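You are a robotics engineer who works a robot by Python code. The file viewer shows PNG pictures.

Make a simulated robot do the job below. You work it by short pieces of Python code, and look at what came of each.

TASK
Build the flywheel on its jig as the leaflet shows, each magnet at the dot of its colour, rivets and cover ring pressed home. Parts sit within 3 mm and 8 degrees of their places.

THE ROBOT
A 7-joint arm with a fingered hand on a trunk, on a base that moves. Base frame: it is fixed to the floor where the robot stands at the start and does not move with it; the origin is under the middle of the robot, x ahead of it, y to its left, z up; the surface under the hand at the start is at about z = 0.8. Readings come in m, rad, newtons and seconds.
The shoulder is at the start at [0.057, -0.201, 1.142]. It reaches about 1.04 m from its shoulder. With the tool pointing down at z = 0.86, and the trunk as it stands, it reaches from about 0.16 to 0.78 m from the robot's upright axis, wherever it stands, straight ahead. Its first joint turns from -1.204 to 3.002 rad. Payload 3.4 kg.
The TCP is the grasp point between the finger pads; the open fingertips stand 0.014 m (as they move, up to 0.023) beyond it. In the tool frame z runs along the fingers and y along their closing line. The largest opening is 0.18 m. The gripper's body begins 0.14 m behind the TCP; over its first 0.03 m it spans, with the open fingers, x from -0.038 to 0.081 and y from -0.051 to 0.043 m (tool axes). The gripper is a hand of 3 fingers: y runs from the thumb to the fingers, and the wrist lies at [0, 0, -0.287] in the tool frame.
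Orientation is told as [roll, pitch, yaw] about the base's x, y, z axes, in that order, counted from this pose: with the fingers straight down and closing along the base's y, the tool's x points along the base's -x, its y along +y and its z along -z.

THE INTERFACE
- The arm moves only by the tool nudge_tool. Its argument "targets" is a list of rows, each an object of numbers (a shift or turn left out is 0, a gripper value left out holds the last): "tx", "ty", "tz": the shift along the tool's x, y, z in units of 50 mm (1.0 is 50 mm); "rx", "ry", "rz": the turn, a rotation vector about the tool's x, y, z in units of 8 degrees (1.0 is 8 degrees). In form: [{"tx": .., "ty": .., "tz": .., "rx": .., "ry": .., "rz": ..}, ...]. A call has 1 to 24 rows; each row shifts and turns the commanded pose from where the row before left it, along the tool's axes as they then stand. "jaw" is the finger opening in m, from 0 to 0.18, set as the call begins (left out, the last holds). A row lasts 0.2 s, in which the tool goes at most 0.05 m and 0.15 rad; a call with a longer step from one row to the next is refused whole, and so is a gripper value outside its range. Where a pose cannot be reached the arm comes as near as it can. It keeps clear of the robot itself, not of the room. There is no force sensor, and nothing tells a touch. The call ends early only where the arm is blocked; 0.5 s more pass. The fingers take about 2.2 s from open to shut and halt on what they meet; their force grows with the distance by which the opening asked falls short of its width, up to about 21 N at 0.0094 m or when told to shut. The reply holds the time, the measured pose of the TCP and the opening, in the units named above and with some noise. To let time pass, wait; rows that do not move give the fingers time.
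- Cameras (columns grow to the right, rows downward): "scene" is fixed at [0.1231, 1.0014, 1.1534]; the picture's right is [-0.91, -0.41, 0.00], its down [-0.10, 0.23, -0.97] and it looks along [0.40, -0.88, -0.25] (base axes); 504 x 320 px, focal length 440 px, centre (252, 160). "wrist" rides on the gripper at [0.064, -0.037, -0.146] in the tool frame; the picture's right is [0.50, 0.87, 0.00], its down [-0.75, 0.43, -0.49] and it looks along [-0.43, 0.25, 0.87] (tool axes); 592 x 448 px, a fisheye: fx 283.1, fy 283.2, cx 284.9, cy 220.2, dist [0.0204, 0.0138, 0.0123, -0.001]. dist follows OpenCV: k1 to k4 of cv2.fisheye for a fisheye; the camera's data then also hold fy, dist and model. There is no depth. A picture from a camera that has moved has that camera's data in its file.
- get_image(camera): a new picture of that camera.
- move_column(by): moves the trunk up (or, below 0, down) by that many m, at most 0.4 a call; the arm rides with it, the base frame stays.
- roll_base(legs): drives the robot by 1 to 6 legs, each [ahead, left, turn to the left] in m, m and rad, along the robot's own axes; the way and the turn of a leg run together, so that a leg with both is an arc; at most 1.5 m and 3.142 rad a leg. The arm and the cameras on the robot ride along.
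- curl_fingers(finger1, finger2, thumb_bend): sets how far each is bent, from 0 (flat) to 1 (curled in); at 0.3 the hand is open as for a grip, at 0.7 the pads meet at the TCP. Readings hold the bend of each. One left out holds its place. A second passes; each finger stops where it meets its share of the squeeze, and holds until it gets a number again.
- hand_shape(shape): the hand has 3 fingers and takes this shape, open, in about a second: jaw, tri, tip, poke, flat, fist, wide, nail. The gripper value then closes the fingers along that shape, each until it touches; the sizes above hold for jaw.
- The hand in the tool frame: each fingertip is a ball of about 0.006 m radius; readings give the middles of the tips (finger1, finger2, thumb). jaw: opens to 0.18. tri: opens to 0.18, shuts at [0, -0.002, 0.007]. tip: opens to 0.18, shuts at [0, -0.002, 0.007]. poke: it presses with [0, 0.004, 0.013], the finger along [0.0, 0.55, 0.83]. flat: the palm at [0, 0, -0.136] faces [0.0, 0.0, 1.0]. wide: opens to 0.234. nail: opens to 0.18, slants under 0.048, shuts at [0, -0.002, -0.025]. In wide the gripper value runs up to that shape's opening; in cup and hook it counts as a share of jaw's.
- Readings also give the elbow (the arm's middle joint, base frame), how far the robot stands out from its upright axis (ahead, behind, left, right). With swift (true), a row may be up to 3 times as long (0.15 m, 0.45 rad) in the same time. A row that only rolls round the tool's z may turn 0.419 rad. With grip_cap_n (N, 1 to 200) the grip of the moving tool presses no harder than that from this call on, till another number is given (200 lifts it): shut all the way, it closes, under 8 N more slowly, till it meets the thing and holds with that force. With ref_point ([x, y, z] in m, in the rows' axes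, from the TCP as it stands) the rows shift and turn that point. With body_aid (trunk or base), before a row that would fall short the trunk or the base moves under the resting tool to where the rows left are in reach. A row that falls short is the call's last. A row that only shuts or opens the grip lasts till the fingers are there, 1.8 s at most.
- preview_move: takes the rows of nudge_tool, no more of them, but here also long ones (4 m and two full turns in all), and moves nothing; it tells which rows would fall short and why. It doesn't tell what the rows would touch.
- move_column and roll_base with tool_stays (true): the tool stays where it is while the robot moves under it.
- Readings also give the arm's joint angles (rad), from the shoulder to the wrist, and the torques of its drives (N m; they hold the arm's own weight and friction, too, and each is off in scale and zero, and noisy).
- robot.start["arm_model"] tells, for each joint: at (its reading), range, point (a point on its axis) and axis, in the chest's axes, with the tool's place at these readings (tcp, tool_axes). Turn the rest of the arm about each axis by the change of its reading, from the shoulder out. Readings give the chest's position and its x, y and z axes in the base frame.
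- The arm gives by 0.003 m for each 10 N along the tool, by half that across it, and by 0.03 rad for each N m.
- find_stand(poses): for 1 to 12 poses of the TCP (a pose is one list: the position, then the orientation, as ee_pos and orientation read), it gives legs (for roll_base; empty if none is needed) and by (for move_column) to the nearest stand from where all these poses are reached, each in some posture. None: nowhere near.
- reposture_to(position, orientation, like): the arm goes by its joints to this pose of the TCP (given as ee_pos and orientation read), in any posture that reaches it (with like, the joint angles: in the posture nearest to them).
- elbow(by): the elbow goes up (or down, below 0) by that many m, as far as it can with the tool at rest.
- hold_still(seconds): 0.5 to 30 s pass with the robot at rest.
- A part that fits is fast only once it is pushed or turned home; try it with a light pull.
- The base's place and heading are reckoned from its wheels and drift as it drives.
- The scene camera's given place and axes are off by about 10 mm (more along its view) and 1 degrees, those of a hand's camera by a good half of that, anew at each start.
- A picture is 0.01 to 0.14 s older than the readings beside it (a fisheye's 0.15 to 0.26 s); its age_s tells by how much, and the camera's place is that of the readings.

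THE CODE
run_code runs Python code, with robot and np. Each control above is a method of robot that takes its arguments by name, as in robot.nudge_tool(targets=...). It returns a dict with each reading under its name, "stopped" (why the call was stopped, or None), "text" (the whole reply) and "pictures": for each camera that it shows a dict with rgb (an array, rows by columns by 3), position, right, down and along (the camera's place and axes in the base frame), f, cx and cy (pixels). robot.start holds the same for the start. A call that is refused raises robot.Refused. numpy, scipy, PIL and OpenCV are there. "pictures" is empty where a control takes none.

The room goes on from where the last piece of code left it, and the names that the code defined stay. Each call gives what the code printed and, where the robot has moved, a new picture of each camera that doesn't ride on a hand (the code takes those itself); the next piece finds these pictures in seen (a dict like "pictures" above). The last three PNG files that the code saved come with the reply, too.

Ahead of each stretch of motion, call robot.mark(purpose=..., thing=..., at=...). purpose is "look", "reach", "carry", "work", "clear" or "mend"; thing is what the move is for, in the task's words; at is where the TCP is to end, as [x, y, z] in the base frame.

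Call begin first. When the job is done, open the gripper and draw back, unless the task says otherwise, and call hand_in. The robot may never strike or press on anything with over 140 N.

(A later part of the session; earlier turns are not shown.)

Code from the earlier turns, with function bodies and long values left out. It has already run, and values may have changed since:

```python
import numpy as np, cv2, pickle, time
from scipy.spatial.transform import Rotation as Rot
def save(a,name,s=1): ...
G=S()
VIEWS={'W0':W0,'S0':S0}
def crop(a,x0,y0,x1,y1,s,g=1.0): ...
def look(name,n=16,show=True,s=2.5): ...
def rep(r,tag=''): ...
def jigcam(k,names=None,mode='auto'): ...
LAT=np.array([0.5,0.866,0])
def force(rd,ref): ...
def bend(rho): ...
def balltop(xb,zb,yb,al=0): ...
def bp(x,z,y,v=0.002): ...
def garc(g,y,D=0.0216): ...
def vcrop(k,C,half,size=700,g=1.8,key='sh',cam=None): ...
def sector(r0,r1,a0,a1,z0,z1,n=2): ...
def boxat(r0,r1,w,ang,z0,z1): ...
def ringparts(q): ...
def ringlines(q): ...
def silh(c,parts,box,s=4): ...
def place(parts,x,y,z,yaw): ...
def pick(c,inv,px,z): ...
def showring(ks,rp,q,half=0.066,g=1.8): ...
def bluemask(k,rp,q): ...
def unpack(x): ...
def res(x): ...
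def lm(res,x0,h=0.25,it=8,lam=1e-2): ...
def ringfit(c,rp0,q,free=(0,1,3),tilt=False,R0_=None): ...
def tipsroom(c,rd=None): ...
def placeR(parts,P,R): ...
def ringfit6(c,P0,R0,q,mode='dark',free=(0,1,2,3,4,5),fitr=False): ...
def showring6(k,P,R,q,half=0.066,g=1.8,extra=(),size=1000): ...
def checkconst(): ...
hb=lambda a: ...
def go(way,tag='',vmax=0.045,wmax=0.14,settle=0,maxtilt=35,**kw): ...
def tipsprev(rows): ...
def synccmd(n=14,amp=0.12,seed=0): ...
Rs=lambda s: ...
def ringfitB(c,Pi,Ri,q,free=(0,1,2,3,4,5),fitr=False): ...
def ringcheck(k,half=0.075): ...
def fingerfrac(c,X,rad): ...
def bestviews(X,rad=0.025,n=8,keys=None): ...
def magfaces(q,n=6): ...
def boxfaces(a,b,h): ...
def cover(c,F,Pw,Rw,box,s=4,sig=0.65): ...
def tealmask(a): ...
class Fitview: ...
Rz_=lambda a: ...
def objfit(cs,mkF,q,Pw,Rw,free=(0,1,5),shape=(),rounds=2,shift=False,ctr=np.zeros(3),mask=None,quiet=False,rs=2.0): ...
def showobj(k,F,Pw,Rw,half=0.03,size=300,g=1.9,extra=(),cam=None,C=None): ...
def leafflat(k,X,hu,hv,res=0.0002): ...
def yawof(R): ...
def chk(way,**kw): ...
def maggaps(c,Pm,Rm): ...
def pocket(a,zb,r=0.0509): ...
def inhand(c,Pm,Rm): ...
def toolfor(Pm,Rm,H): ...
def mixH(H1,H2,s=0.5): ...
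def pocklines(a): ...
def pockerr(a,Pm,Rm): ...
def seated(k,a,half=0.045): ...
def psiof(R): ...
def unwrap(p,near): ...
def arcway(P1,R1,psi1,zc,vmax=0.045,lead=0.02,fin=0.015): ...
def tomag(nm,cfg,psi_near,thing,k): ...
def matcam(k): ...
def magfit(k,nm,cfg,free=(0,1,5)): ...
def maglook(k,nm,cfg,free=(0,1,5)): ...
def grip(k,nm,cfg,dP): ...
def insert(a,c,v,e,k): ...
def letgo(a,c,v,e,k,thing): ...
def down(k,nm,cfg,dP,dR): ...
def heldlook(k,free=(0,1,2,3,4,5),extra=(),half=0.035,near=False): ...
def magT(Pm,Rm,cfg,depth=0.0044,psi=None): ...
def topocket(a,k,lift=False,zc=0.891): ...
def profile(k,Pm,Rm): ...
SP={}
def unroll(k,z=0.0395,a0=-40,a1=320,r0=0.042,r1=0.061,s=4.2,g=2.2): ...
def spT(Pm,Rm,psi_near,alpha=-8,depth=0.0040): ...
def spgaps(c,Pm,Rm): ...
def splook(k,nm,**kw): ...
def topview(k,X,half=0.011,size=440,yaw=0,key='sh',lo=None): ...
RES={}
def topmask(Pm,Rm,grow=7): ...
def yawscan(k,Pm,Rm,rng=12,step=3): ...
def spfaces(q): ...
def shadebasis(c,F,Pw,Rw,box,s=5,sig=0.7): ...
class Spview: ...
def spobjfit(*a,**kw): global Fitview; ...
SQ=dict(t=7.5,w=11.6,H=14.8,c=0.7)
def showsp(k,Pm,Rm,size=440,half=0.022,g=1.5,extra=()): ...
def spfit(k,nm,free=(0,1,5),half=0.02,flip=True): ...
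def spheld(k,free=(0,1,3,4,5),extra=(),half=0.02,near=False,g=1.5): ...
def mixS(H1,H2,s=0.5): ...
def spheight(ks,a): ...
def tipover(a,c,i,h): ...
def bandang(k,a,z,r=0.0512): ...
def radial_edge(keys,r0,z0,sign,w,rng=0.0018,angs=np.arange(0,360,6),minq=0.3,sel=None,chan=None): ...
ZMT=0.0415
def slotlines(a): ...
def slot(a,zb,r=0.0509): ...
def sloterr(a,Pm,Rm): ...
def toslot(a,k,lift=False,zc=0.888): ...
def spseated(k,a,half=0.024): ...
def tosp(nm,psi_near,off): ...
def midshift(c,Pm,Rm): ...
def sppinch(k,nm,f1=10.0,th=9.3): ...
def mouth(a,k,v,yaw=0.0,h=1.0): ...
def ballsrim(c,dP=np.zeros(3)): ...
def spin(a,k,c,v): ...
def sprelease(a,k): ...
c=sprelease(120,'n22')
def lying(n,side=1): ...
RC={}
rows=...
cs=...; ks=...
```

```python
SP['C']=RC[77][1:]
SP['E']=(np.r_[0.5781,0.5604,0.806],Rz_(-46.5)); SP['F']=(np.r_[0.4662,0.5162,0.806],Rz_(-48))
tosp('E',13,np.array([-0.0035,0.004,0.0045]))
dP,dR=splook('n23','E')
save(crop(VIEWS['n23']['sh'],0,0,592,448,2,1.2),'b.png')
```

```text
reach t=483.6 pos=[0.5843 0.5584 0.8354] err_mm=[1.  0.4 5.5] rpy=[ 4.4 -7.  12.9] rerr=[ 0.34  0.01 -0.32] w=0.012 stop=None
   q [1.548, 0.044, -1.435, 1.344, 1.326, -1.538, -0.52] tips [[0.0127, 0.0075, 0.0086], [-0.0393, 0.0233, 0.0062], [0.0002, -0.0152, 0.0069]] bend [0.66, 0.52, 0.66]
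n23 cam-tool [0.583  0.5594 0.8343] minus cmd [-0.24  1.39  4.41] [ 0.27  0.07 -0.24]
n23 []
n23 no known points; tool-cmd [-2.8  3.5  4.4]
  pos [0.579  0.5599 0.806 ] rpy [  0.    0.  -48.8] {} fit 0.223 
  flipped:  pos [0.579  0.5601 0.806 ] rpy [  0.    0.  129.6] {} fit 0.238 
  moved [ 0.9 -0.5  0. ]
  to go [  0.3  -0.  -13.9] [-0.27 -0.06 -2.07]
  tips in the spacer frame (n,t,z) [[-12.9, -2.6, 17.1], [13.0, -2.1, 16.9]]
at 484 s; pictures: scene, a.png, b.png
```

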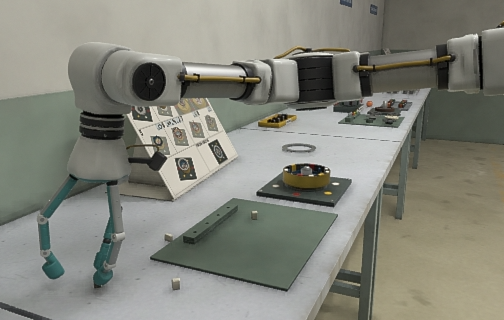

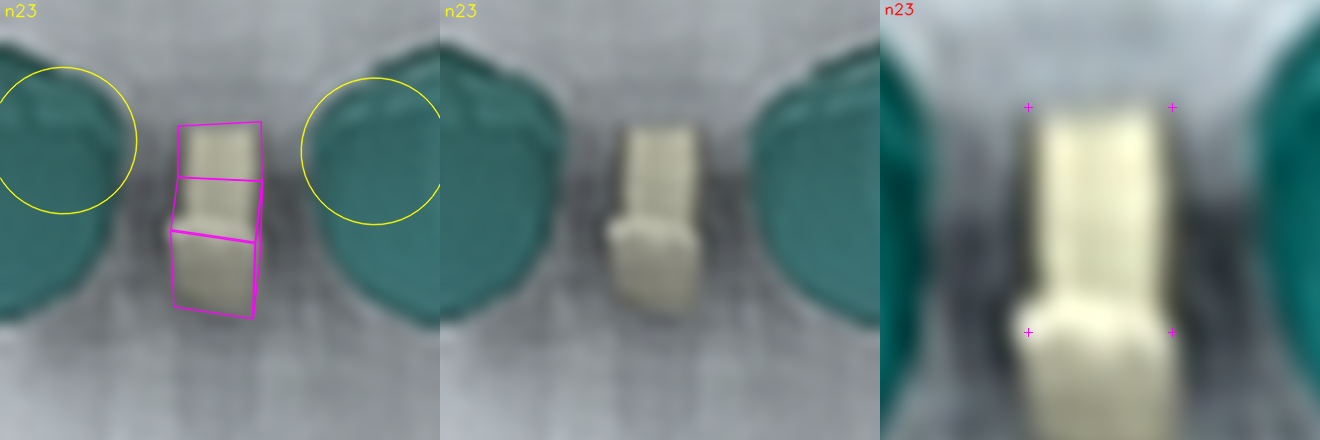

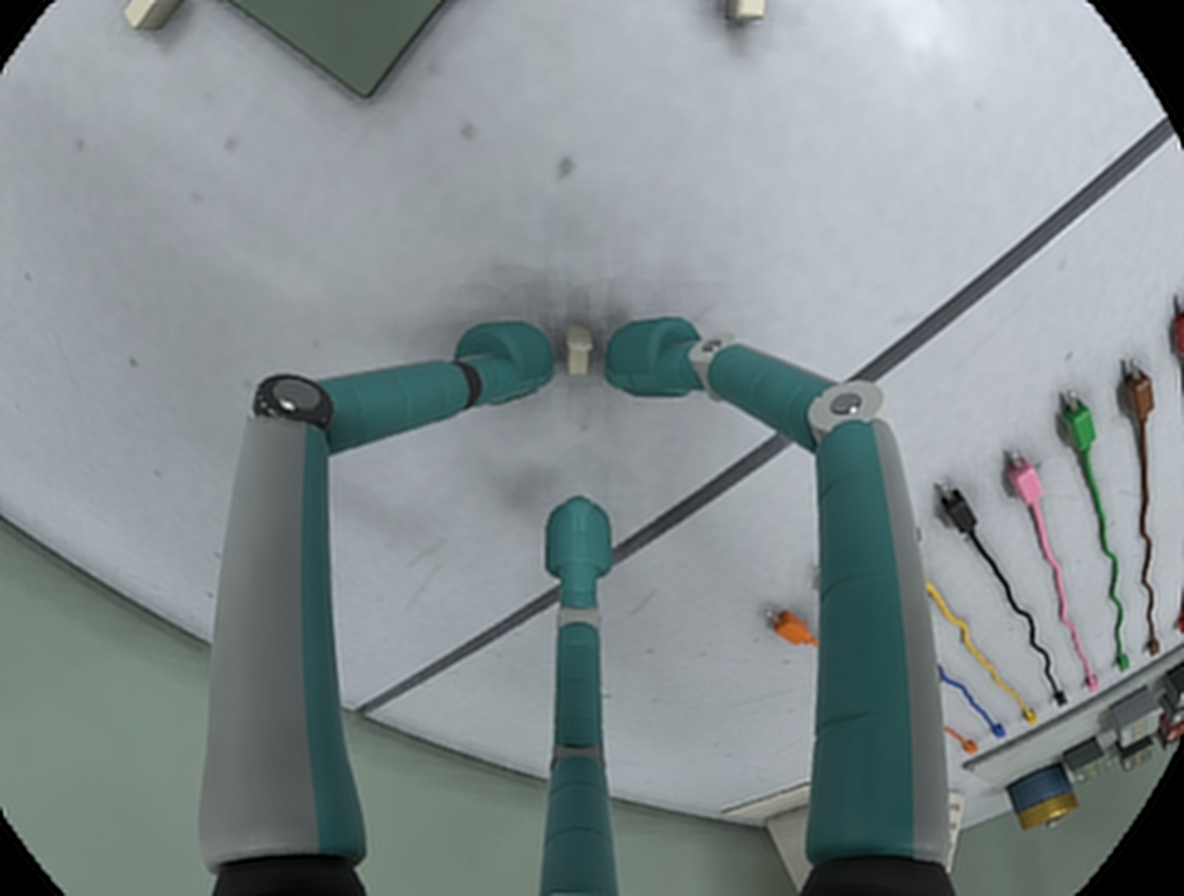

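```python
def spdown(k,nm,dP,dR,kprev,bias=0.0005):
    c=G.cams[kprev]; ms=midshift(c,*SP[nm])-c['tool'][1]@LAT*bias*[1,1,0]
    r=go([(G.P+(dP+ms)*[1,1,0.4],dR@G.R,0.008),(G.P+dP+ms+[0,0,0.0003],dR@G.R,0.008)],'down',settle=3,grip_cap_n=3)
    return splook(k,nm)
dP,dR=spdown('n24','E',dP,dR,'n23')
```

```text
down t=484.9 pos=[0.5839 0.5579 0.8227] err_mm=[0.1 0.2 6.4] rpy=[ 4.  -7.  11.1] rerr=[ 0.28 -0.01 -0.07] w=0.012 stop=None
   q [1.531, 0.04, -1.447, 1.339, 1.306, -1.527, -0.489] tips [[0.0127, 0.0075, 0.0086], [-0.0393, 0.0233, 0.0062], [0.0002, -0.0152, 0.0069]] bend [0.66, 0.52, 0.66]
n24 cam-tool [0.5839 0.5592 0.8213] minus cmd [0.11 1.54 4.96] [ 0.23  0.05 -0.08]
n24 []
n24 no known points; tool-cmd [-2.4  3.6  5. ]
  pos [0.5795 0.5602 0.806 ] rpy [  0.    0.  -47.7] {} fit 0.245 
  flipped:  pos [0.5794 0.5603 0.806 ] rpy [  0.    0.  130.9] {} fit 0.275 
  moved [0.5 0.3 0. ]
  to go [-0.1  0.5 -0.8] [0.05 0.01 0.95]
  tips in the spacer frame (n,t,z) [[-12.5, -1.9, 4.0], [13.4, -2.9, 3.9]]
at 485 s; pictures: scene, a.png
```

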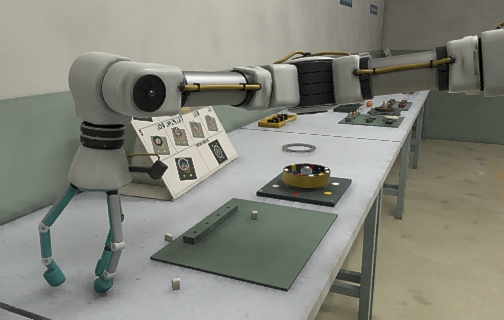

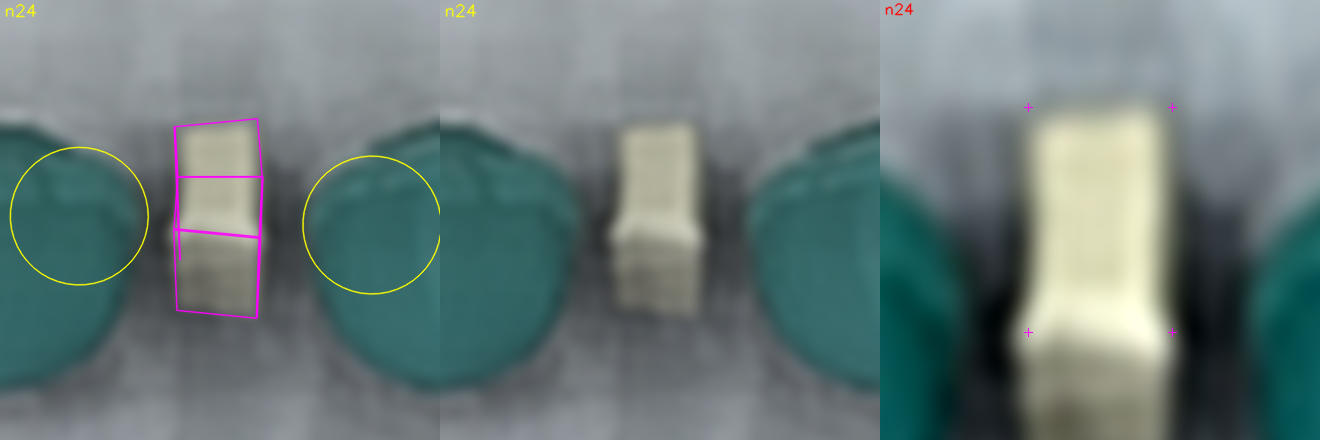

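```python
d=sppinch('n25','E',9.6,7.6)
```

```text
pinch t=486.3 pos=[0.5839 0.5578 0.8229] err_mm=[0.1 0.1 6.6] rpy=[ 4.  -7.  11.1] rerr=[ 0.28 -0.01 -0.07] w=0.0035 stop=None
   q [1.531, 0.04, -1.447, 1.339, 1.306, -1.529, -0.489] tips [[0.0079, 0.0051, 0.0082], [-0.0393, 0.0233, 0.0062], [-0.0005, -0.0116, 0.0077]] bend [0.69, 0.52, 0.68]
wait t=487.0 pos=[0.584  0.5577 0.8229] err_mm=[0.2 0.  6.6] rpy=[ 3.9 -6.9 11.1] rerr=[ 0.16  0.02 -0.14] w=0.0023 stop=None
   q [1.531, 0.04, -1.447, 1.339, 1.306, -1.529, -0.489] tips [[0.008, 0.0048, 0.0075], [-0.0393, 0.0233, 0.0062], [0.0003, -0.0103, 0.0078]] bend [0.69, 0.52, 0.69]
n25 cam-tool [0.584  0.559  0.8215] minus cmd [0.23 1.31 5.16] [ 0.22  0.04 -0.08]
n25 []
n25 no known points; tool-cmd [-2.3  3.4  5.2]
  pos [0.5812 0.5603 0.806 ] rpy [  0.    0.  -56.5] {} fit 0.328 
  moved [1.7 0.1 0. ]
  to go [ 1.6  0.5 -1. ] [ 0.06  0.01 -7.82]
  tips in the spacer frame (n,t,z) [[-8.3, -2.0, 4.5], [8.5, -0.5, 4.4]]
  tip distance 16.9
at 487 s; pictures: scene, a.png
```

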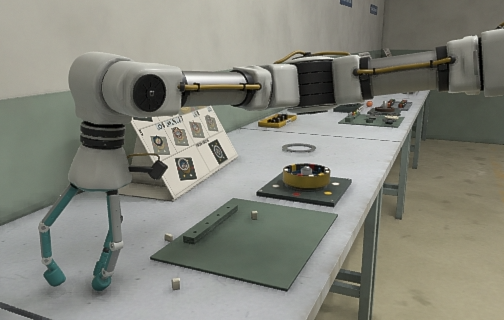

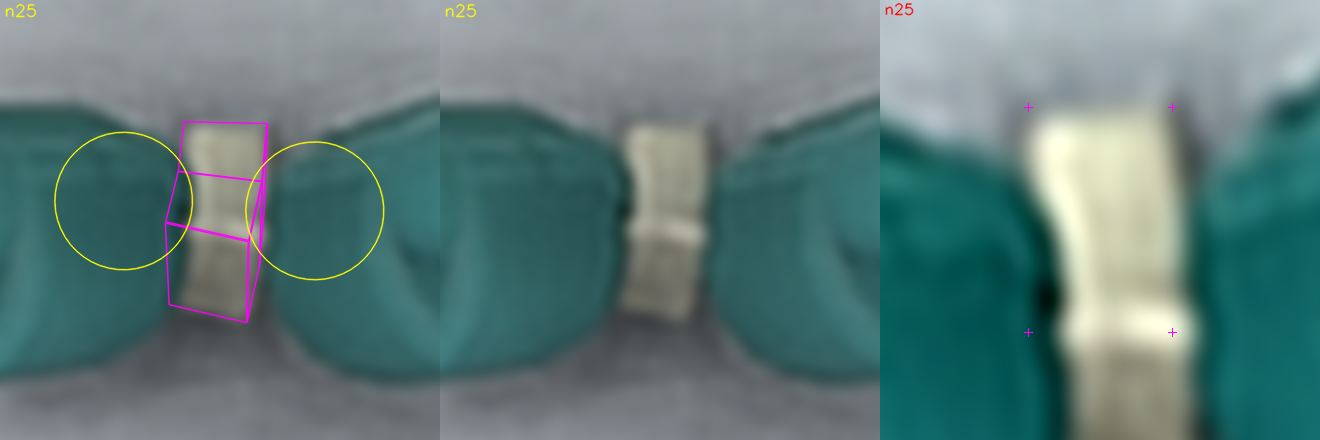

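```python
c=G.cams['n25']; Pm,Rm=SP['E']
q1,Pm,Rm=spobjfit([c],spfaces,SQ,Pm,Rz_(-50)@Rot.from_euler('y',5,degrees=True).as_matrix(),rounds=3,free=(0,1,3,4,5),rs=4); spgaps(c,Pm,Rm); G.H=inhand(c,Pm,Rm)
Tp,Rp=toolfor(*slot(0,ZMT+0.002),G.H)
robot.mark(purpose='carry',thing='spacer',at=(Tp-G.offj-[0,0,0.008]).tolist())
r=go([(G.P+[0,0,0.006],None,0.003),(G.P+[0,0,0.035],None,0.012)],'lift',settle=3)
c,Pm,Rm=spheld('n26',half=0.016); print(np.degrees(Rot.from_matrix(Rz_(-yawof(Rm))@Rm).as_rotvec()))
```

```text
pos [0.5814 0.5601 0.806 ] rpy [  1.6  -0.2 -56.2] {} fit 0.32 
  tips in the spacer frame (n,t,z) [[-8.6, -1.9, 4.6], [8.3, -0.5, 4.4]]
lift t=488.7 pos=[0.585  0.5568 0.8584] err_mm=[ 1.2 -0.9  7.1] rpy=[ 4.1 -6.9 11.1] rerr=[ 0.33  0.06 -0.12] w=0.0016 stop=None
   q [1.59, 0.04, -1.429, 1.344, 1.356, -1.564, -0.483] tips [[0.0082, 0.0056, 0.0082], [-0.0393, 0.0233, 0.0062], [0.0003, -0.0103, 0.0078]] bend [0.69, 0.52, 0.69]
n26 cam-tool [0.5841 0.5587 0.8567] minus cmd [0.26 1.06 5.39] [ 0.21 -0.   -0.02]
n26 []
n26 no known points; tool-cmd [-2.3  3.1  5.4]
  pos [0.5814 0.5598 0.8413] rpy [ -4.   -4.9 -56.3] {} fit 0.37 
  vs expected [-0.  -0.1  0. ] [-5.6 -4.7 -0.3]
  tips in the spacer frame (n,t,z) [[-9.0, -2.2, 5.2], [8.6, -0.8, 3.7]]
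[-4.00137239 -4.86809822 -0.17015867]
at 489 s; pictures: scene, a.png
```

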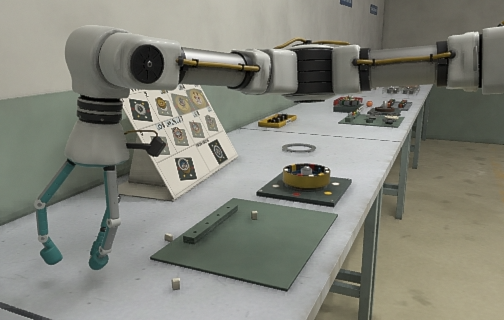

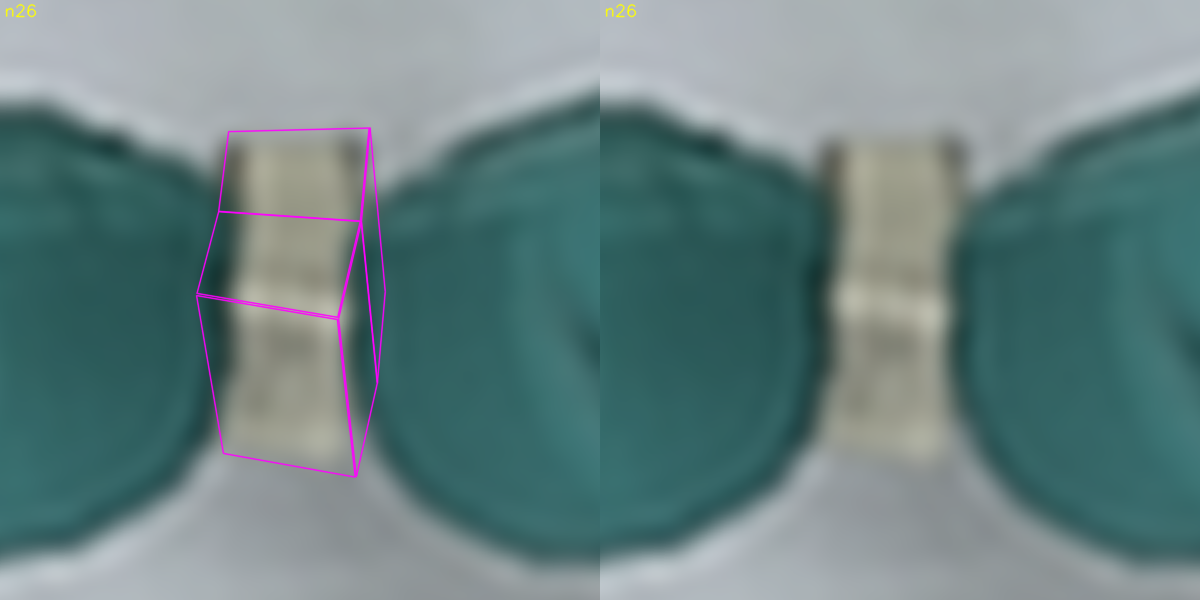

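```python
q1,Pm,Rm=spobjfit([c],spfaces,SQ,Pm,Rz_(-54),rounds=2,free=(0,1),rs=4); G.H=inhand(c,Pm,Rm)
save(showsp('n26',Pm,Rm,size=600,half=0.016),'b.png')
G.offj=np.array([-0.003,0.0028,0.0015])
c,v,e=toslot(0,'n27')
```

```text
pos [0.5812 0.5602 0.8413] rpy [  0.   0. -54.] {} fit 0.425 
[[71.0, 111.0, 57.0], [65.0, 78.0, 57.0], [60.0, 49.0, 57.0], [55.0, 22.0, 55.0], [51.0, 0.0, 49.0], [51.0, 0.0, 44.0]]
carry t=493.2 pos=[ 0.479  -0.0051  0.878 ] err_mm=[-0.  -0.3  2.8] rpy=[ 4.2 -6.8 65.4] rerr=[ 0.26  0.28 -0.16] w=0.0019 stop=None
   q [1.468, 1.222, -1.218, 1.81, 1.651, -1.663, -2.128] tips [[0.0082, 0.0056, 0.0082], [-0.0393, 0.0233, 0.0062], [0.0003, -0.0103, 0.0078]] bend [0.69, 0.52, 0.69]
n27 cam-tool [ 0.4777 -0.0035  0.8767] minus cmd [-1.37  1.33  1.53] [ 0.3   0.21 -0.27]
n27 ['L6', 'Yf', 'Wn', 'Rr'] d [ 1.4 -1.3 -0.9] [-0.   -0.    0.04] res 0.05 tool-cmd [-2.6  2.1  0.6]
  pos [ 0.4765 -0.0032  0.8604] rpy [-0.   0.2 -0.2] {} fit 0.807 
  vs expected [-0.3  0.2  0. ] [ 0.   0.  -0.4]
  tips in the spacer frame (n,t,z) [[-8.8, -1.8, 4.5], [8.9, -1.1, 4.4]]
  bottom: radial 0.0 tangential -0.5 over the magnets 1.9; tilt about n -0.0, top outward 0.2, yaw -0.6
  bottom: radial 0.3 tangential -0.7 over the magnets 1.9; tilt about n -0.0, top outward 0.2, yaw -0.2
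at 493 s; pictures: scene, b.png, a.png
```

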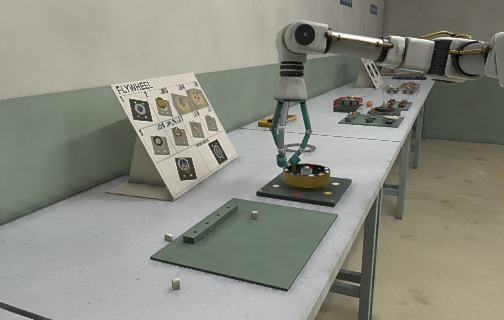

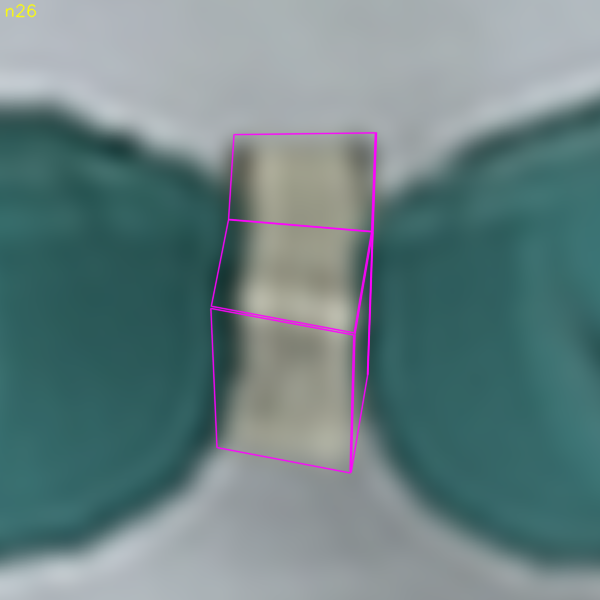

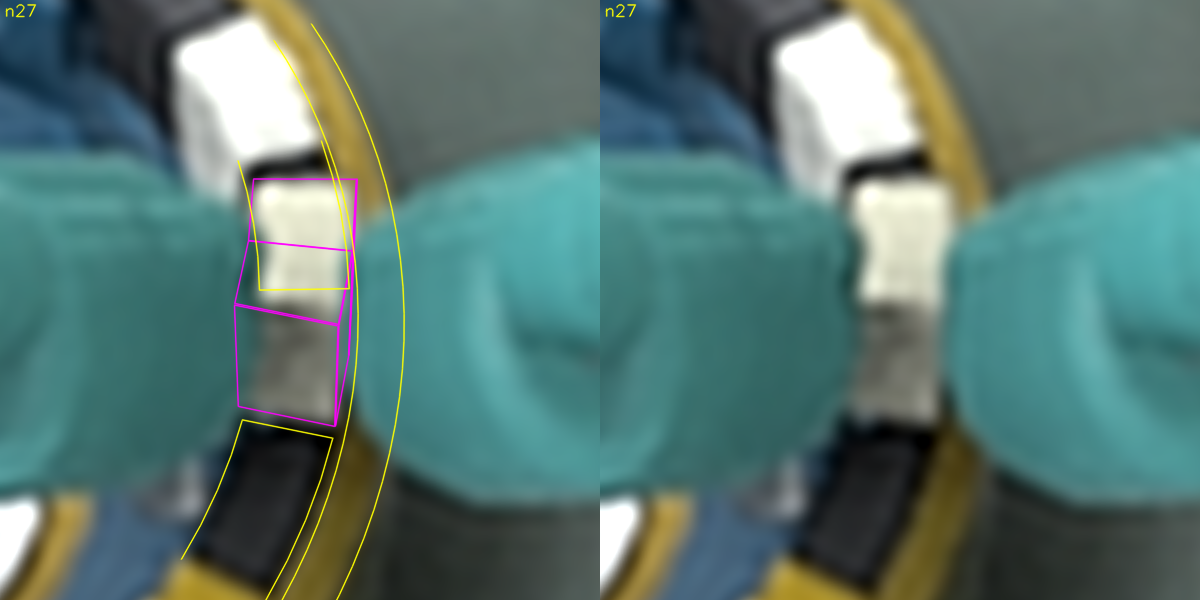

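```python
c,v,e=spin(0,'n28',c,[0.2,-0.6,0])
```

```text
in t=495.1 pos=[ 0.4795 -0.0045  0.8694] err_mm=[ 0.7 -0.3  2.8] rpy=[ 4.1 -6.9 65.2] rerr=[ 0.27  0.15 -0.35] w=0.0019 stop=None
   q [1.454, 1.223, -1.222, 1.813, 1.642, -1.648, -2.129] tips [[0.0082, 0.0056, 0.0082], [-0.0393, 0.0233, 0.0062], [0.0003, -0.0103, 0.0078]] bend [0.69, 0.52, 0.69]
  F [-0.2  0.   0.7]
n28 cam-tool [ 0.4779 -0.0043  0.8685] minus cmd [-0.89 -0.08  1.88] [ 0.34  0.12 -0.2 ]
n28 ['L6', 'Yf', 'Wn', 'Rr'] d [ 0.9  0.  -0.9] [-0.02  0.05 -0.04] res 0.1 tool-cmd [-2.6  2.1  1. ]
  bottom: radial 0.1 tangential -0.1 over the magnets -6.3; tilt about n 0.0, top outward 0.2, yaw -0.2
  rim clearance [ 8.9 10.3  1.1]
at 495 s; pictures: scene, a.png
```

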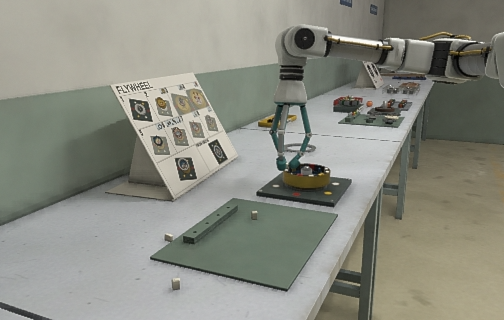

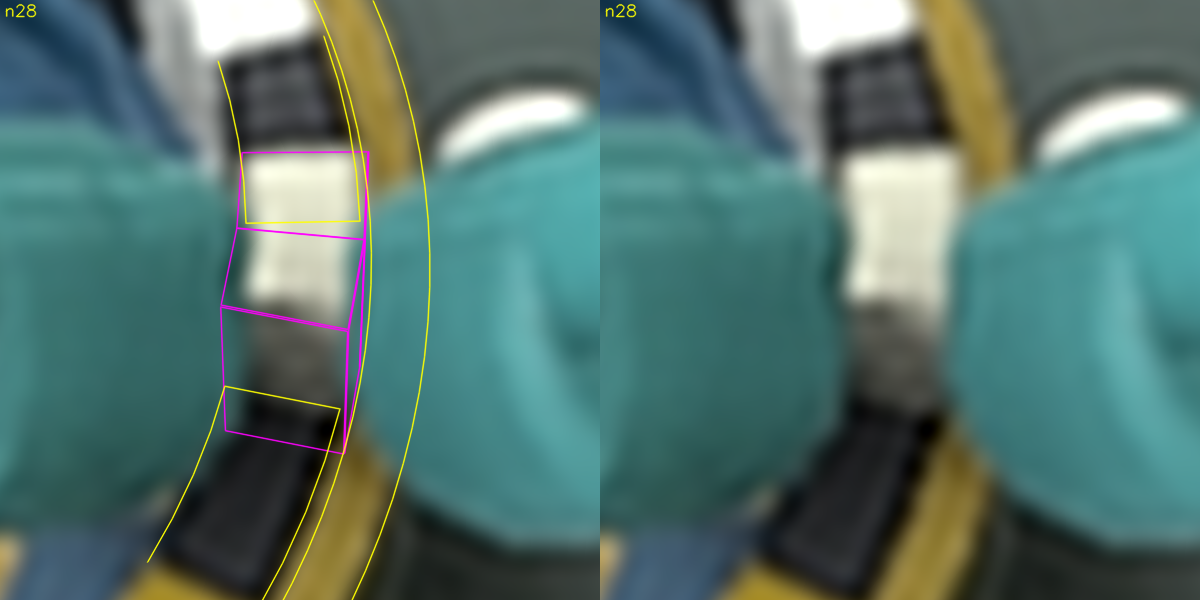

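```python
c=sprelease(0,'n29')
```

```text
open t=496.2 pos=[ 0.4795 -0.0044  0.8694] err_mm=[ 0.7 -0.2  2.8] rpy=[ 4.1 -6.9 65.2] rerr=[ 0.27  0.15 -0.35] w=0.0114 stop=None
   q [1.454, 1.223, -1.222, 1.813, 1.642, -1.648, -2.129] tips [[0.0128, 0.0076, 0.0073], [-0.0393, 0.0233, 0.0062], [-0.0001, -0.0164, 0.0071]] bend [0.66, 0.52, 0.66]
up t=497.2 pos=[ 0.4797 -0.0053  0.8794] err_mm=[ 0.9 -1.1  2.8] rpy=[ 4.2 -7.  65.4] rerr=[ 0.42  0.21 -0.16] w=0.0117 stop=None
   q [1.466, 1.222, -1.211, 1.81, 1.651, -1.669, -2.128] tips [[0.0128, 0.0076, 0.0073], [-0.0393, 0.0233, 0.0062], [-0.0001, -0.0164, 0.0071]] bend [0.66, 0.52, 0.66]
n29 cam-tool [ 0.4784 -0.0039  0.8782] minus cmd [-0.4   0.34  1.57] [ 0.38  0.28 -0.35]
n29 ['L6', 'Yf', 'Wn', 'Rr'] d [ 1.  -0.9 -1. ] [-0.01 -0.03  0.1 ] res 0.13 tool-cmd [-2.1  1.5  0.6]
at 497 s; pictures: scene, a.png
```

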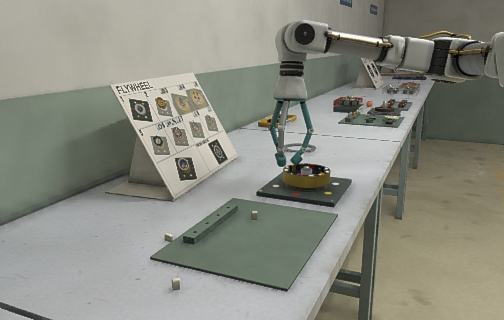

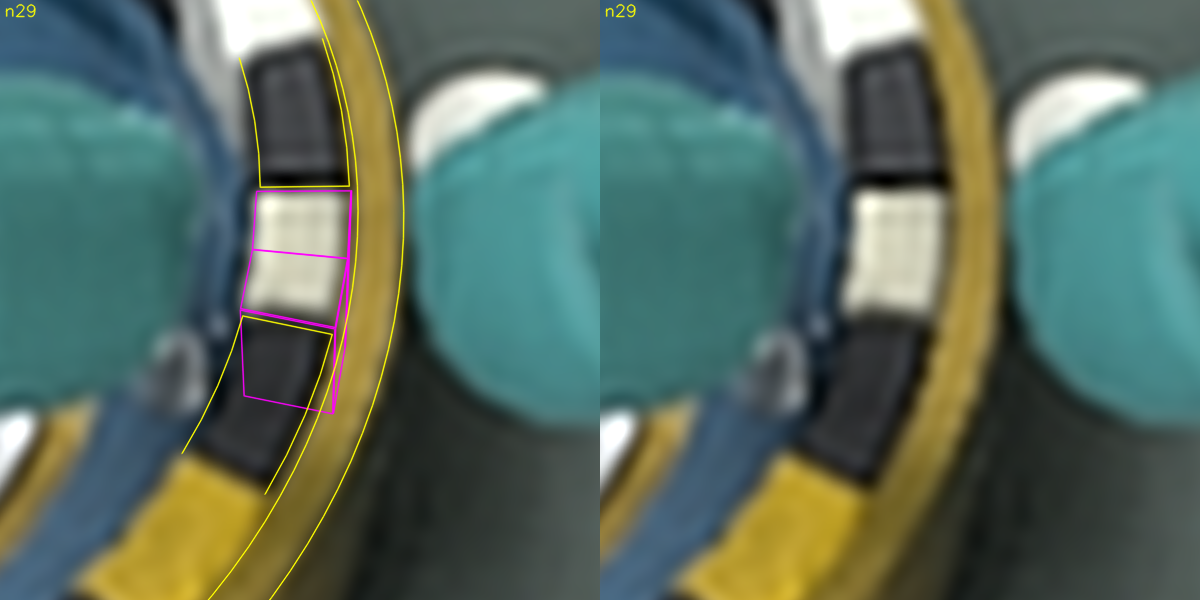

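```python
tosp('F',12,np.array([-0.003,0.0038,0.0045]))
dP,dR=splook('n30','F')
```

```text
reach t=501.3 pos=[0.4723 0.514  0.8356] err_mm=[1.4 0.1 5.7] rpy=[ 4.4 -7.3 11.6] rerr=[ 0.4  -0.28 -0.14] w=0.0117 stop=None
   q [1.504, 0.269, -1.447, 1.88, 1.306, -1.597, -0.195] tips [[0.0128, 0.0076, 0.0073], [-0.04, 0.0246, 0.0071], [-0.0001, -0.0164, 0.0071]] bend [0.66, 0.52, 0.66]
n30 cam-tool [0.4707 0.5142 0.8337] minus cmd [-0.19  0.27  3.78] [ 0.4  -0.21 -0.12]
n30 [('rk0', np.float32(2.98), [-1.7, -1.4]), ('rk1', np.float32(2.9), [-1.8, -1.3])]
n30 ['rk0', 'rk1'] d [ 0.6  1.3 -0.4] [ 0.03  0.   -0.01] res 0.06 tool-cmd [-2.2  3.7  3.4]
  pos [0.4668 0.5158 0.806 ] rpy [  0.    0.  -49.2] {} fit 0.269 
  flipped:  pos [0.4667 0.5159 0.806 ] rpy [  0.    0.  129.1] {} fit 0.28 
  moved [ 0.6 -0.4  0. ]
  to go [ -0.2  -0.3 -12.9] [-0.43  0.22 -1.07]
  tips in the spacer frame (n,t,z) [[-13.1, -1.7, 16.0], [14.2, -2.1, 15.8]]
at 501 s; pictures: scene, a.png
```

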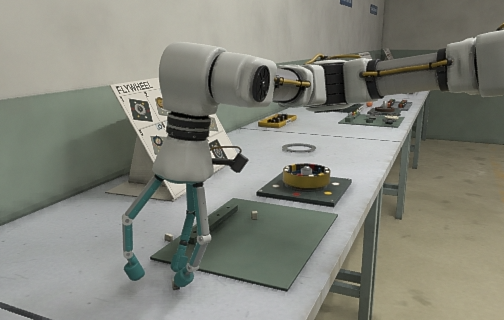

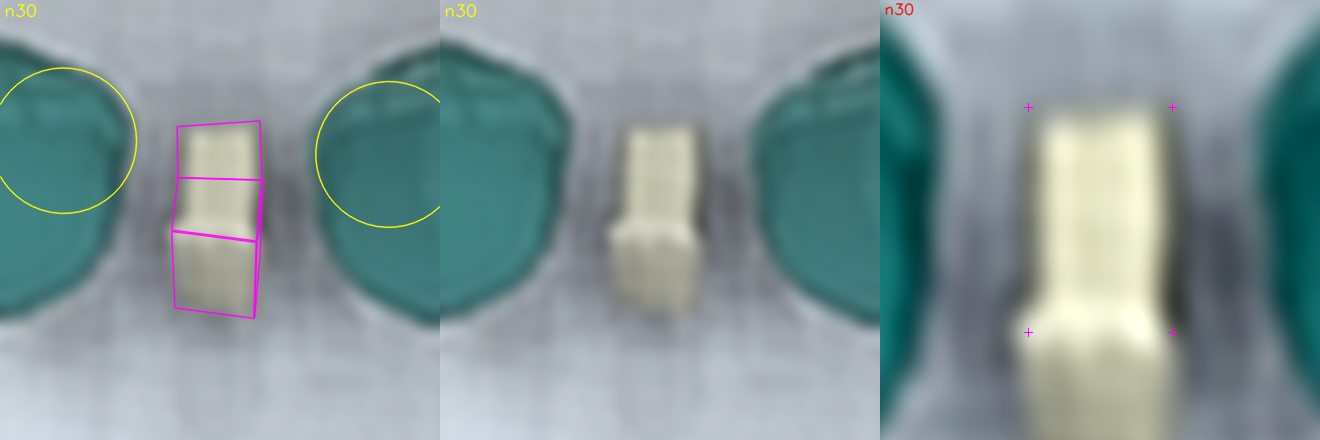

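```python
def spdown(k,nm,dP,dR,kprev,bias=0.0005):
    c=G.cams[kprev]; ms=c['tool'][1]@LAT*bias*[1,1,0]
    r=go([(G.P+(dP+ms)*[1,1,0.4],dR@G.R,0.008),(G.P+dP+ms,dR@G.R,0.008)],'down',settle=3,grip_cap_n=3)
    return splook(k,nm)
dP,dR=spdown('n31','F',dP,dR,'n30')
```

```text
down t=502.4 pos=[0.4715 0.5151 0.8232] err_mm=[1.1 1.1 6.1] rpy=[ 3.9 -6.8 10.7] rerr=[ 0.29 -0.14 -0.05] w=0.0117 stop=None
   q [1.491, 0.26, -1.463, 1.869, 1.29, -1.595, -0.18] tips [[0.0128, 0.0076, 0.0073], [-0.04, 0.0246, 0.0071], [-0.0001, -0.0164, 0.0071]] bend [0.66, 0.52, 0.66]
n31 cam-tool [0.4723 0.5158 0.8218] minus cmd [1.9  1.82 4.7 ] [ 0.28 -0.16  0.02]
n31 [('rk0', np.float32(2.98), [-0.7, 2.2])]
n31 ['rk0'] d [-1.1 -0.4 -0.7] [ 0.01  0.   -0.02] res 0.01 tool-cmd [-1.8  3.5  4. ]
  pos [0.4666 0.5158 0.806 ] rpy [  0.    0.  -47.1] {} fit 0.255 
  flipped:  pos [0.4665 0.5159 0.806 ] rpy [  0.    0.  130.6] {} fit 0.276 
  moved [-0.1 -0.   0. ]
  to go [-0.3 -0.2 -0.6] [ 0.13 -0.06  1.93]
  tips in the spacer frame (n,t,z) [[-13.1, -1.2, 3.8], [14.1, -3.0, 3.7]]
at 502 s; pictures: scene, a.png
```

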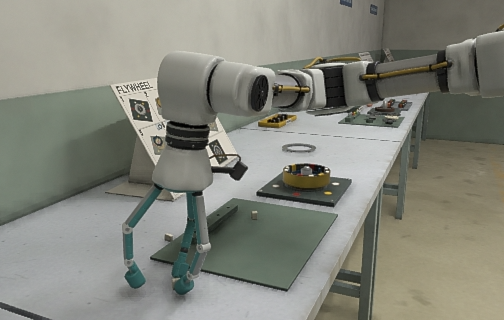

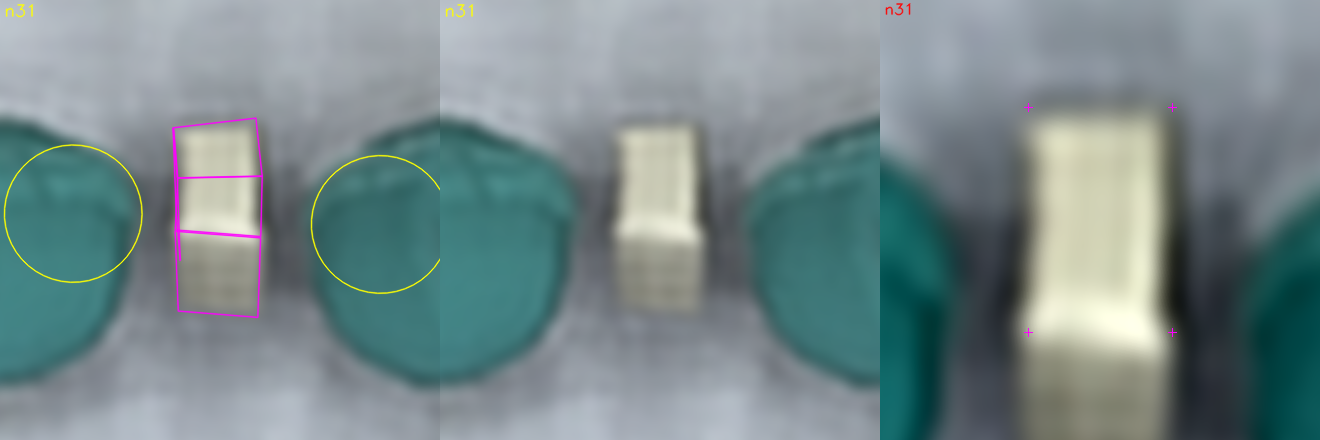

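```python
def spliftlook(k,a):
    Tp,Rp=toolfor(*slot(a,ZMT+0.002),G.H)
    robot.mark(purpose='carry',thing='spacer',at=(Tp-G.offj-[0,0,0.008]).tolist())
    r=go([(G.P+[0,0,0.006],None,0.003),(G.P+[0,0,0.035],None,0.012)],'lift',settle=3)
    return spheld(k,free=(0,1,5),half=0.016)
d=sppinch('n32','F',10.0,7.4)
if d<18.2: c,Pm,Rm=spliftlook('n33',300)
```

```text
pinch t=503.8 pos=[0.4715 0.5149 0.8233] err_mm=[1.1 0.9 6.2] rpy=[ 3.9 -6.8 10.7] rerr=[ 0.29 -0.14 -0.05] w=0.0042 stop=None
   q [1.491, 0.26, -1.463, 1.869, 1.29, -1.595, -0.18] tips [[0.0082, 0.0045, 0.0067], [-0.04, 0.0246, 0.0071], [-0.0006, -0.0112, 0.0071]] bend [0.69, 0.52, 0.67]
wait t=504.5 pos=[0.4715 0.5149 0.8234] err_mm=[1.1 0.9 6.3] rpy=[ 3.9 -6.8 10.7] rerr=[ 0.29 -0.14 -0.05] w=0.0031 stop=None
   q [1.491, 0.26, -1.463, 1.869, 1.29, -1.595, -0.18] tips [[0.0082, 0.0045, 0.0067], [-0.04, 0.0246, 0.0071], [0.0004, -0.0119, 0.0076]] bend [0.69, 0.52, 0.68]
n32 cam-tool [0.4722 0.5156 0.822 ] minus cmd [1.87 1.63 4.9 ] [ 0.29 -0.15  0.02]
n32 [('rk0', np.float32(2.98), [-0.6, 2.7])]
n32 ['rk0'] d [-1.4 -0.5 -0.8] [ 0.01  0.01 -0.02] res 0.01 tool-cmd [-2.1  3.2  4.1]
  pos [0.4679 0.5154 0.806 ] rpy [  0.    0.  -51.4] {} fit 0.368 
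  moved [ 1.3 -0.4  0. ]
  to go [ 1.4 -0.4 -0.8] [ 0.12 -0.08 -2.33]
  tips in the spacer frame (n,t,z) [[-9.1, -0.7, 4.2], [9.1, -1.4, 4.1]]
  tip distance 18.2
lift t=506.2 pos=[0.471  0.513  0.8589] err_mm=[ 0.6 -1.   6.8] rpy=[ 3.9 -6.8 10.7] rerr=[ 0.29 -0.14 -0.05] w=0.003 stop=None
   q [1.548, 0.262, -1.429, 1.881, 1.356, -1.628, -0.169] tips [[0.0085, 0.0035, 0.008], [-0.04, 0.0246, 0.0071], [0.0004, -0.0119, 0.0076]] bend [0.69, 0.52, 0.68]
n33 cam-tool [0.4697 0.5132 0.8583] minus cmd [-0.68 -0.76  6.24] [ 0.31 -0.25 -0.08]
n33 [('rk0', np.float32(2.94), [-2.3, -0.3]), ('rk1', np.float32(2.89), [-2.4, -0.5])]
n33 ['rk0', 'rk1'] d [ 0.1  1.1 -1.5] [0.03 0.01 0.02] res 0.04 tool-cmd [-3.1  2.4  4.8]
  pos [0.4668 0.5142 0.8416] rpy [  0.1  -0.  -53.6] {} fit 0.535 
  vs expected [-0.  -0.5  0. ] [-0.  -0.  -2.2]
  tips in the spacer frame (n,t,z) [[-8.6, -1.5, 4.1], [8.8, -0.8, 4.1]]
at 506 s; pictures: scene, a.png
```

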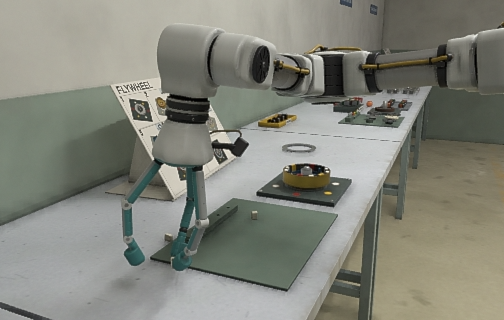

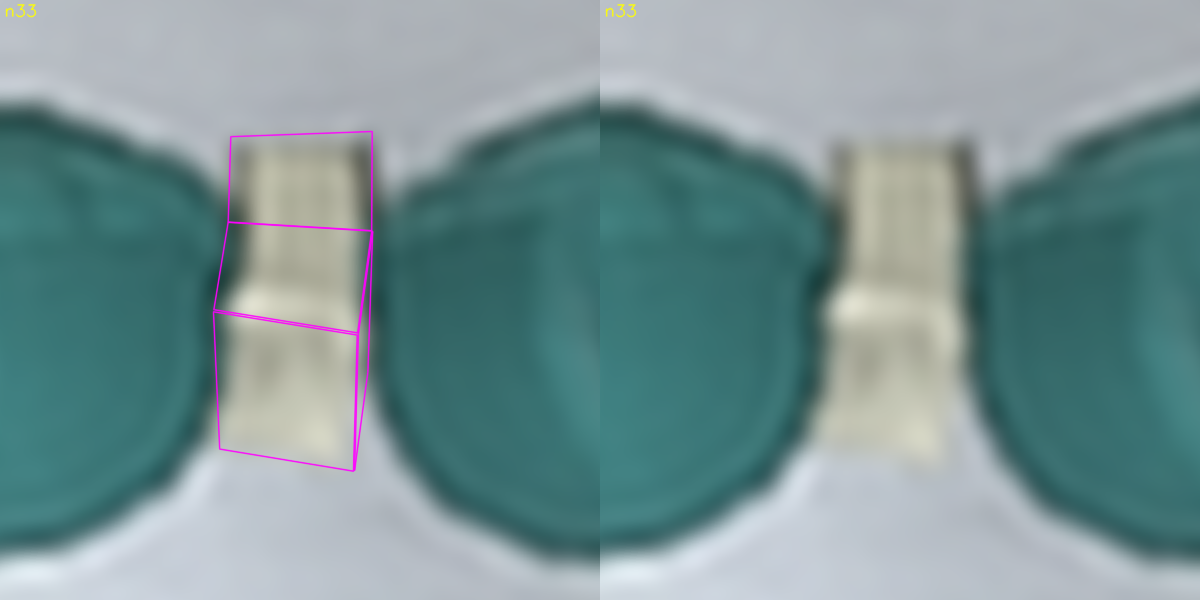

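```python
G.H=inhand(c,Pm,Rm); G.offj=np.array([-0.003,0.0026,0.0008])
c,v,e=toslot(300,'n34')
```

```text
[[29.0, 67.0, 57.0], [28.0, 34.0, 57.0], [27.0, 4.0, 57.0], [26.0, -22.0, 54.0], [26.0, -44.0, 49.0], [26.0, -44.0, 44.0]]
carry t=510.7 pos=[ 0.4545 -0.0484  0.8763] err_mm=[-0.4 -1.1  0.6] rpy=[ 3.9 -7.   4.5] rerr=[ 0.3  -0.17 -0.13] w=0.003 stop=None
   q [1.396, 1.398, -1.18, 1.969, 1.562, -1.545, -1.091] tips [[0.0085, 0.0035, 0.008], [-0.04, 0.0246, 0.0071], [0.0004, -0.0119, 0.0076]] bend [0.69, 0.52, 0.68]
n34 cam-tool [ 0.4556 -0.0482  0.8755] minus cmd [ 0.68 -0.94 -0.15] [ 0.36 -0.15 -0.08]
n34 ['L4', 'L6', 'L11', 'Yn', 'Wn', 'Rr'] d [-1.5 -0.1  0.7] [ 0.04  0.07 -0.05] res 0.14 tool-cmd [-3.5  1.   0.5]
  pos [ 0.4506 -0.0482  0.861 ] rpy [  0.1   0.  -62.7] {} fit 0.657 
  vs expected [-0.2  0.3  0. ] [ 0. -0. -3.]
  tips in the spacer frame (n,t,z) [[-8.2, -1.9, 4.1], [9.1, -0.3, 4.1]]
  bottom: radial 0.8 tangential -1.2 over the magnets 2.5; tilt about n 0.1, top outward 0.0, yaw -3.1
  bottom: radial 1.1 tangential -1.2 over the magnets 2.5; tilt about n 0.1, top outward 0.0, yaw -0.1
at 511 s; pictures: scene, a.png
```

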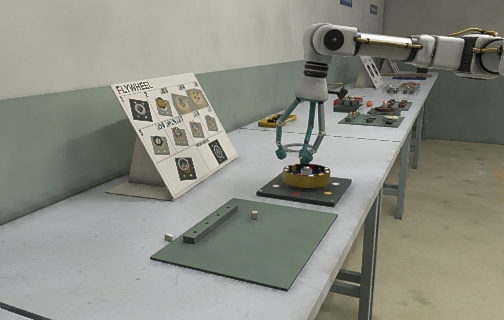

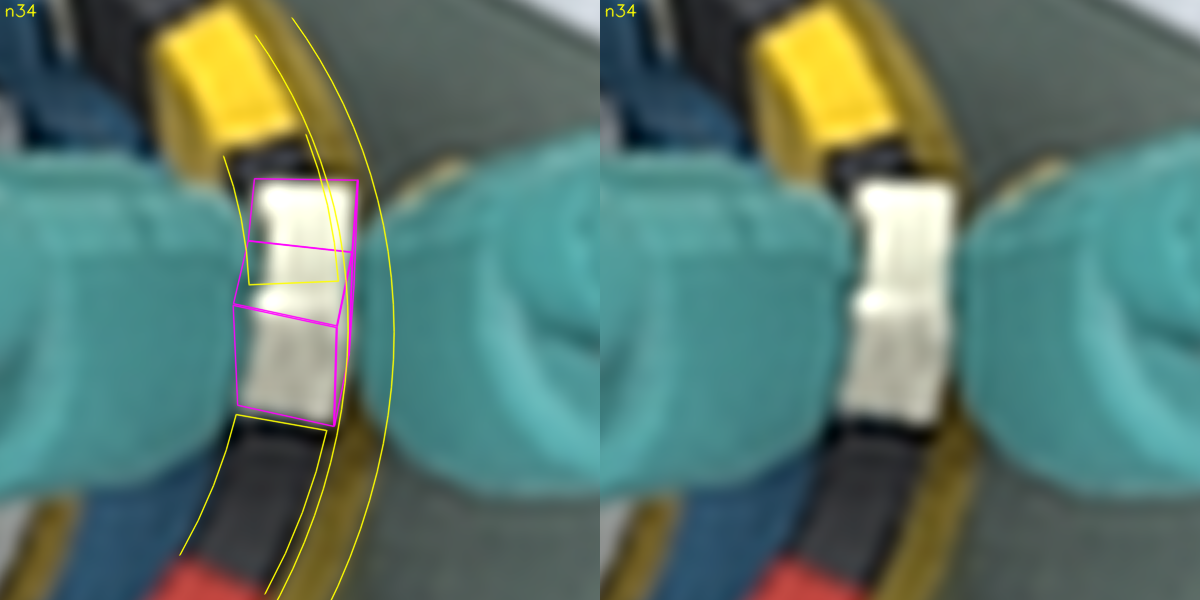

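```python
c,v,e=spin(300,'n35',c,[1.0,-1.2,0])
```

```text
in t=512.6 pos=[ 0.4559 -0.0447  0.8692] err_mm=[0.5 1.1 2.3] rpy=[ 3.9 -7.   4.5] rerr=[ 0.3  -0.17 -0.13] w=0.0029 stop=None
   q [1.382, 1.396, -1.185, 1.976, 1.552, -1.527, -1.086] tips [[0.0085, 0.0035, 0.008], [-0.04, 0.0246, 0.0071], [0.0004, -0.0119, 0.0076]] bend [0.69, 0.52, 0.68]
  F [ 0.3 -0.1 -0.2]
n35 cam-tool [ 0.4549 -0.0455  0.8689] minus cmd [-0.54  0.3   1.98] [ 0.51 -0.14 -0.11]
n35 ['L4', 'L6', 'Yn', 'Wn', 'Rr'] d [-0.6 -0.3 -1.1] [-0.03  0.04 -0.02] res 0.15 tool-cmd [-3.8  2.1  0.9]
  bottom: radial -1.0 tangential 0.3 over the magnets -5.9; tilt about n 0.2, top outward 0.1, yaw -0.1
  rim clearance [ 9.5 10.6  1. ]
at 513 s; pictures: scene, a.png
```

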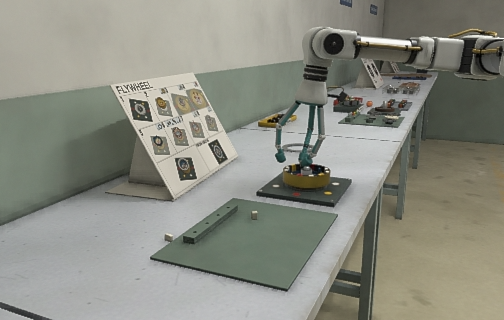

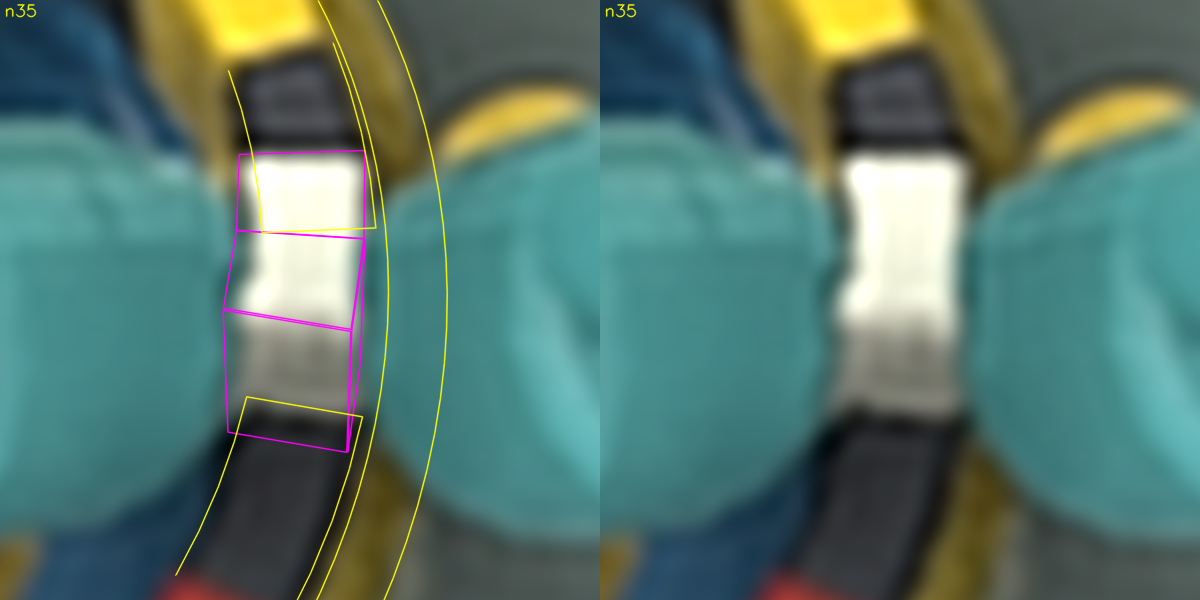

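```python
Pt,Rt=slot(300,0)
r=go([(G.P+Rt@[0.0009,-0.0002,-0.0003],None)],'trim',settle=1)
c=sprelease(300,'n36')
```

```text
trim t=513.2 pos=[ 0.4562 -0.0471  0.8682] err_mm=[ 0.5 -0.4  1.6] rpy=[ 3.9 -7.   4.5] rerr=[ 0.3  -0.17 -0.13] w=0.0032 stop=None
   q [1.381, 1.395, -1.185, 1.97, 1.552, -1.525, -1.089] tips [[0.0085, 0.0035, 0.008], [-0.04, 0.0246, 0.0071], [0.0004, -0.0119, 0.0076]] bend [0.69, 0.52, 0.68]
open t=514.2 pos=[ 0.4563 -0.0471  0.8683] err_mm=[ 0.6 -0.4  1.7] rpy=[ 3.9 -7.   4.5] rerr=[ 0.3  -0.17 -0.13] w=0.011 stop=None
   q [1.381, 1.395, -1.185, 1.97, 1.55, -1.525, -1.089] tips [[0.0132, 0.0076, 0.008], [-0.04, 0.0246, 0.0071], [-0.0006, -0.0155, 0.008]] bend [0.66, 0.52, 0.67]
up t=515.3 pos=[ 0.4558 -0.0468  0.8794] err_mm=[ 0.1 -0.1  2.8] rpy=[ 3.9 -7.   4.5] rerr=[ 0.3  -0.17 -0.13] w=0.0118 stop=None
   q [1.433, 1.395, -1.222, 1.969, 1.566, -1.538, -1.087] tips [[0.0134, 0.0081, 0.0085], [-0.04, 0.0246, 0.0071], [-0.0006, -0.0155, 0.008]] bend [0.66, 0.52, 0.67]
n36 cam-tool [ 0.4547 -0.0454  0.8787] minus cmd [-1.05  1.3   2.1 ] [ 0.36 -0.03 -0.14]
n36 ['L4', 'L6', 'L11', 'Yn', 'Wn', 'Rr'] d [ 0.1 -1.3 -0.8] [ 0.   -0.02 -0.01] res 0.17 tool-cmd [-3.5  2.1  1.3]
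at 515 s; pictures: scene, a.png
```

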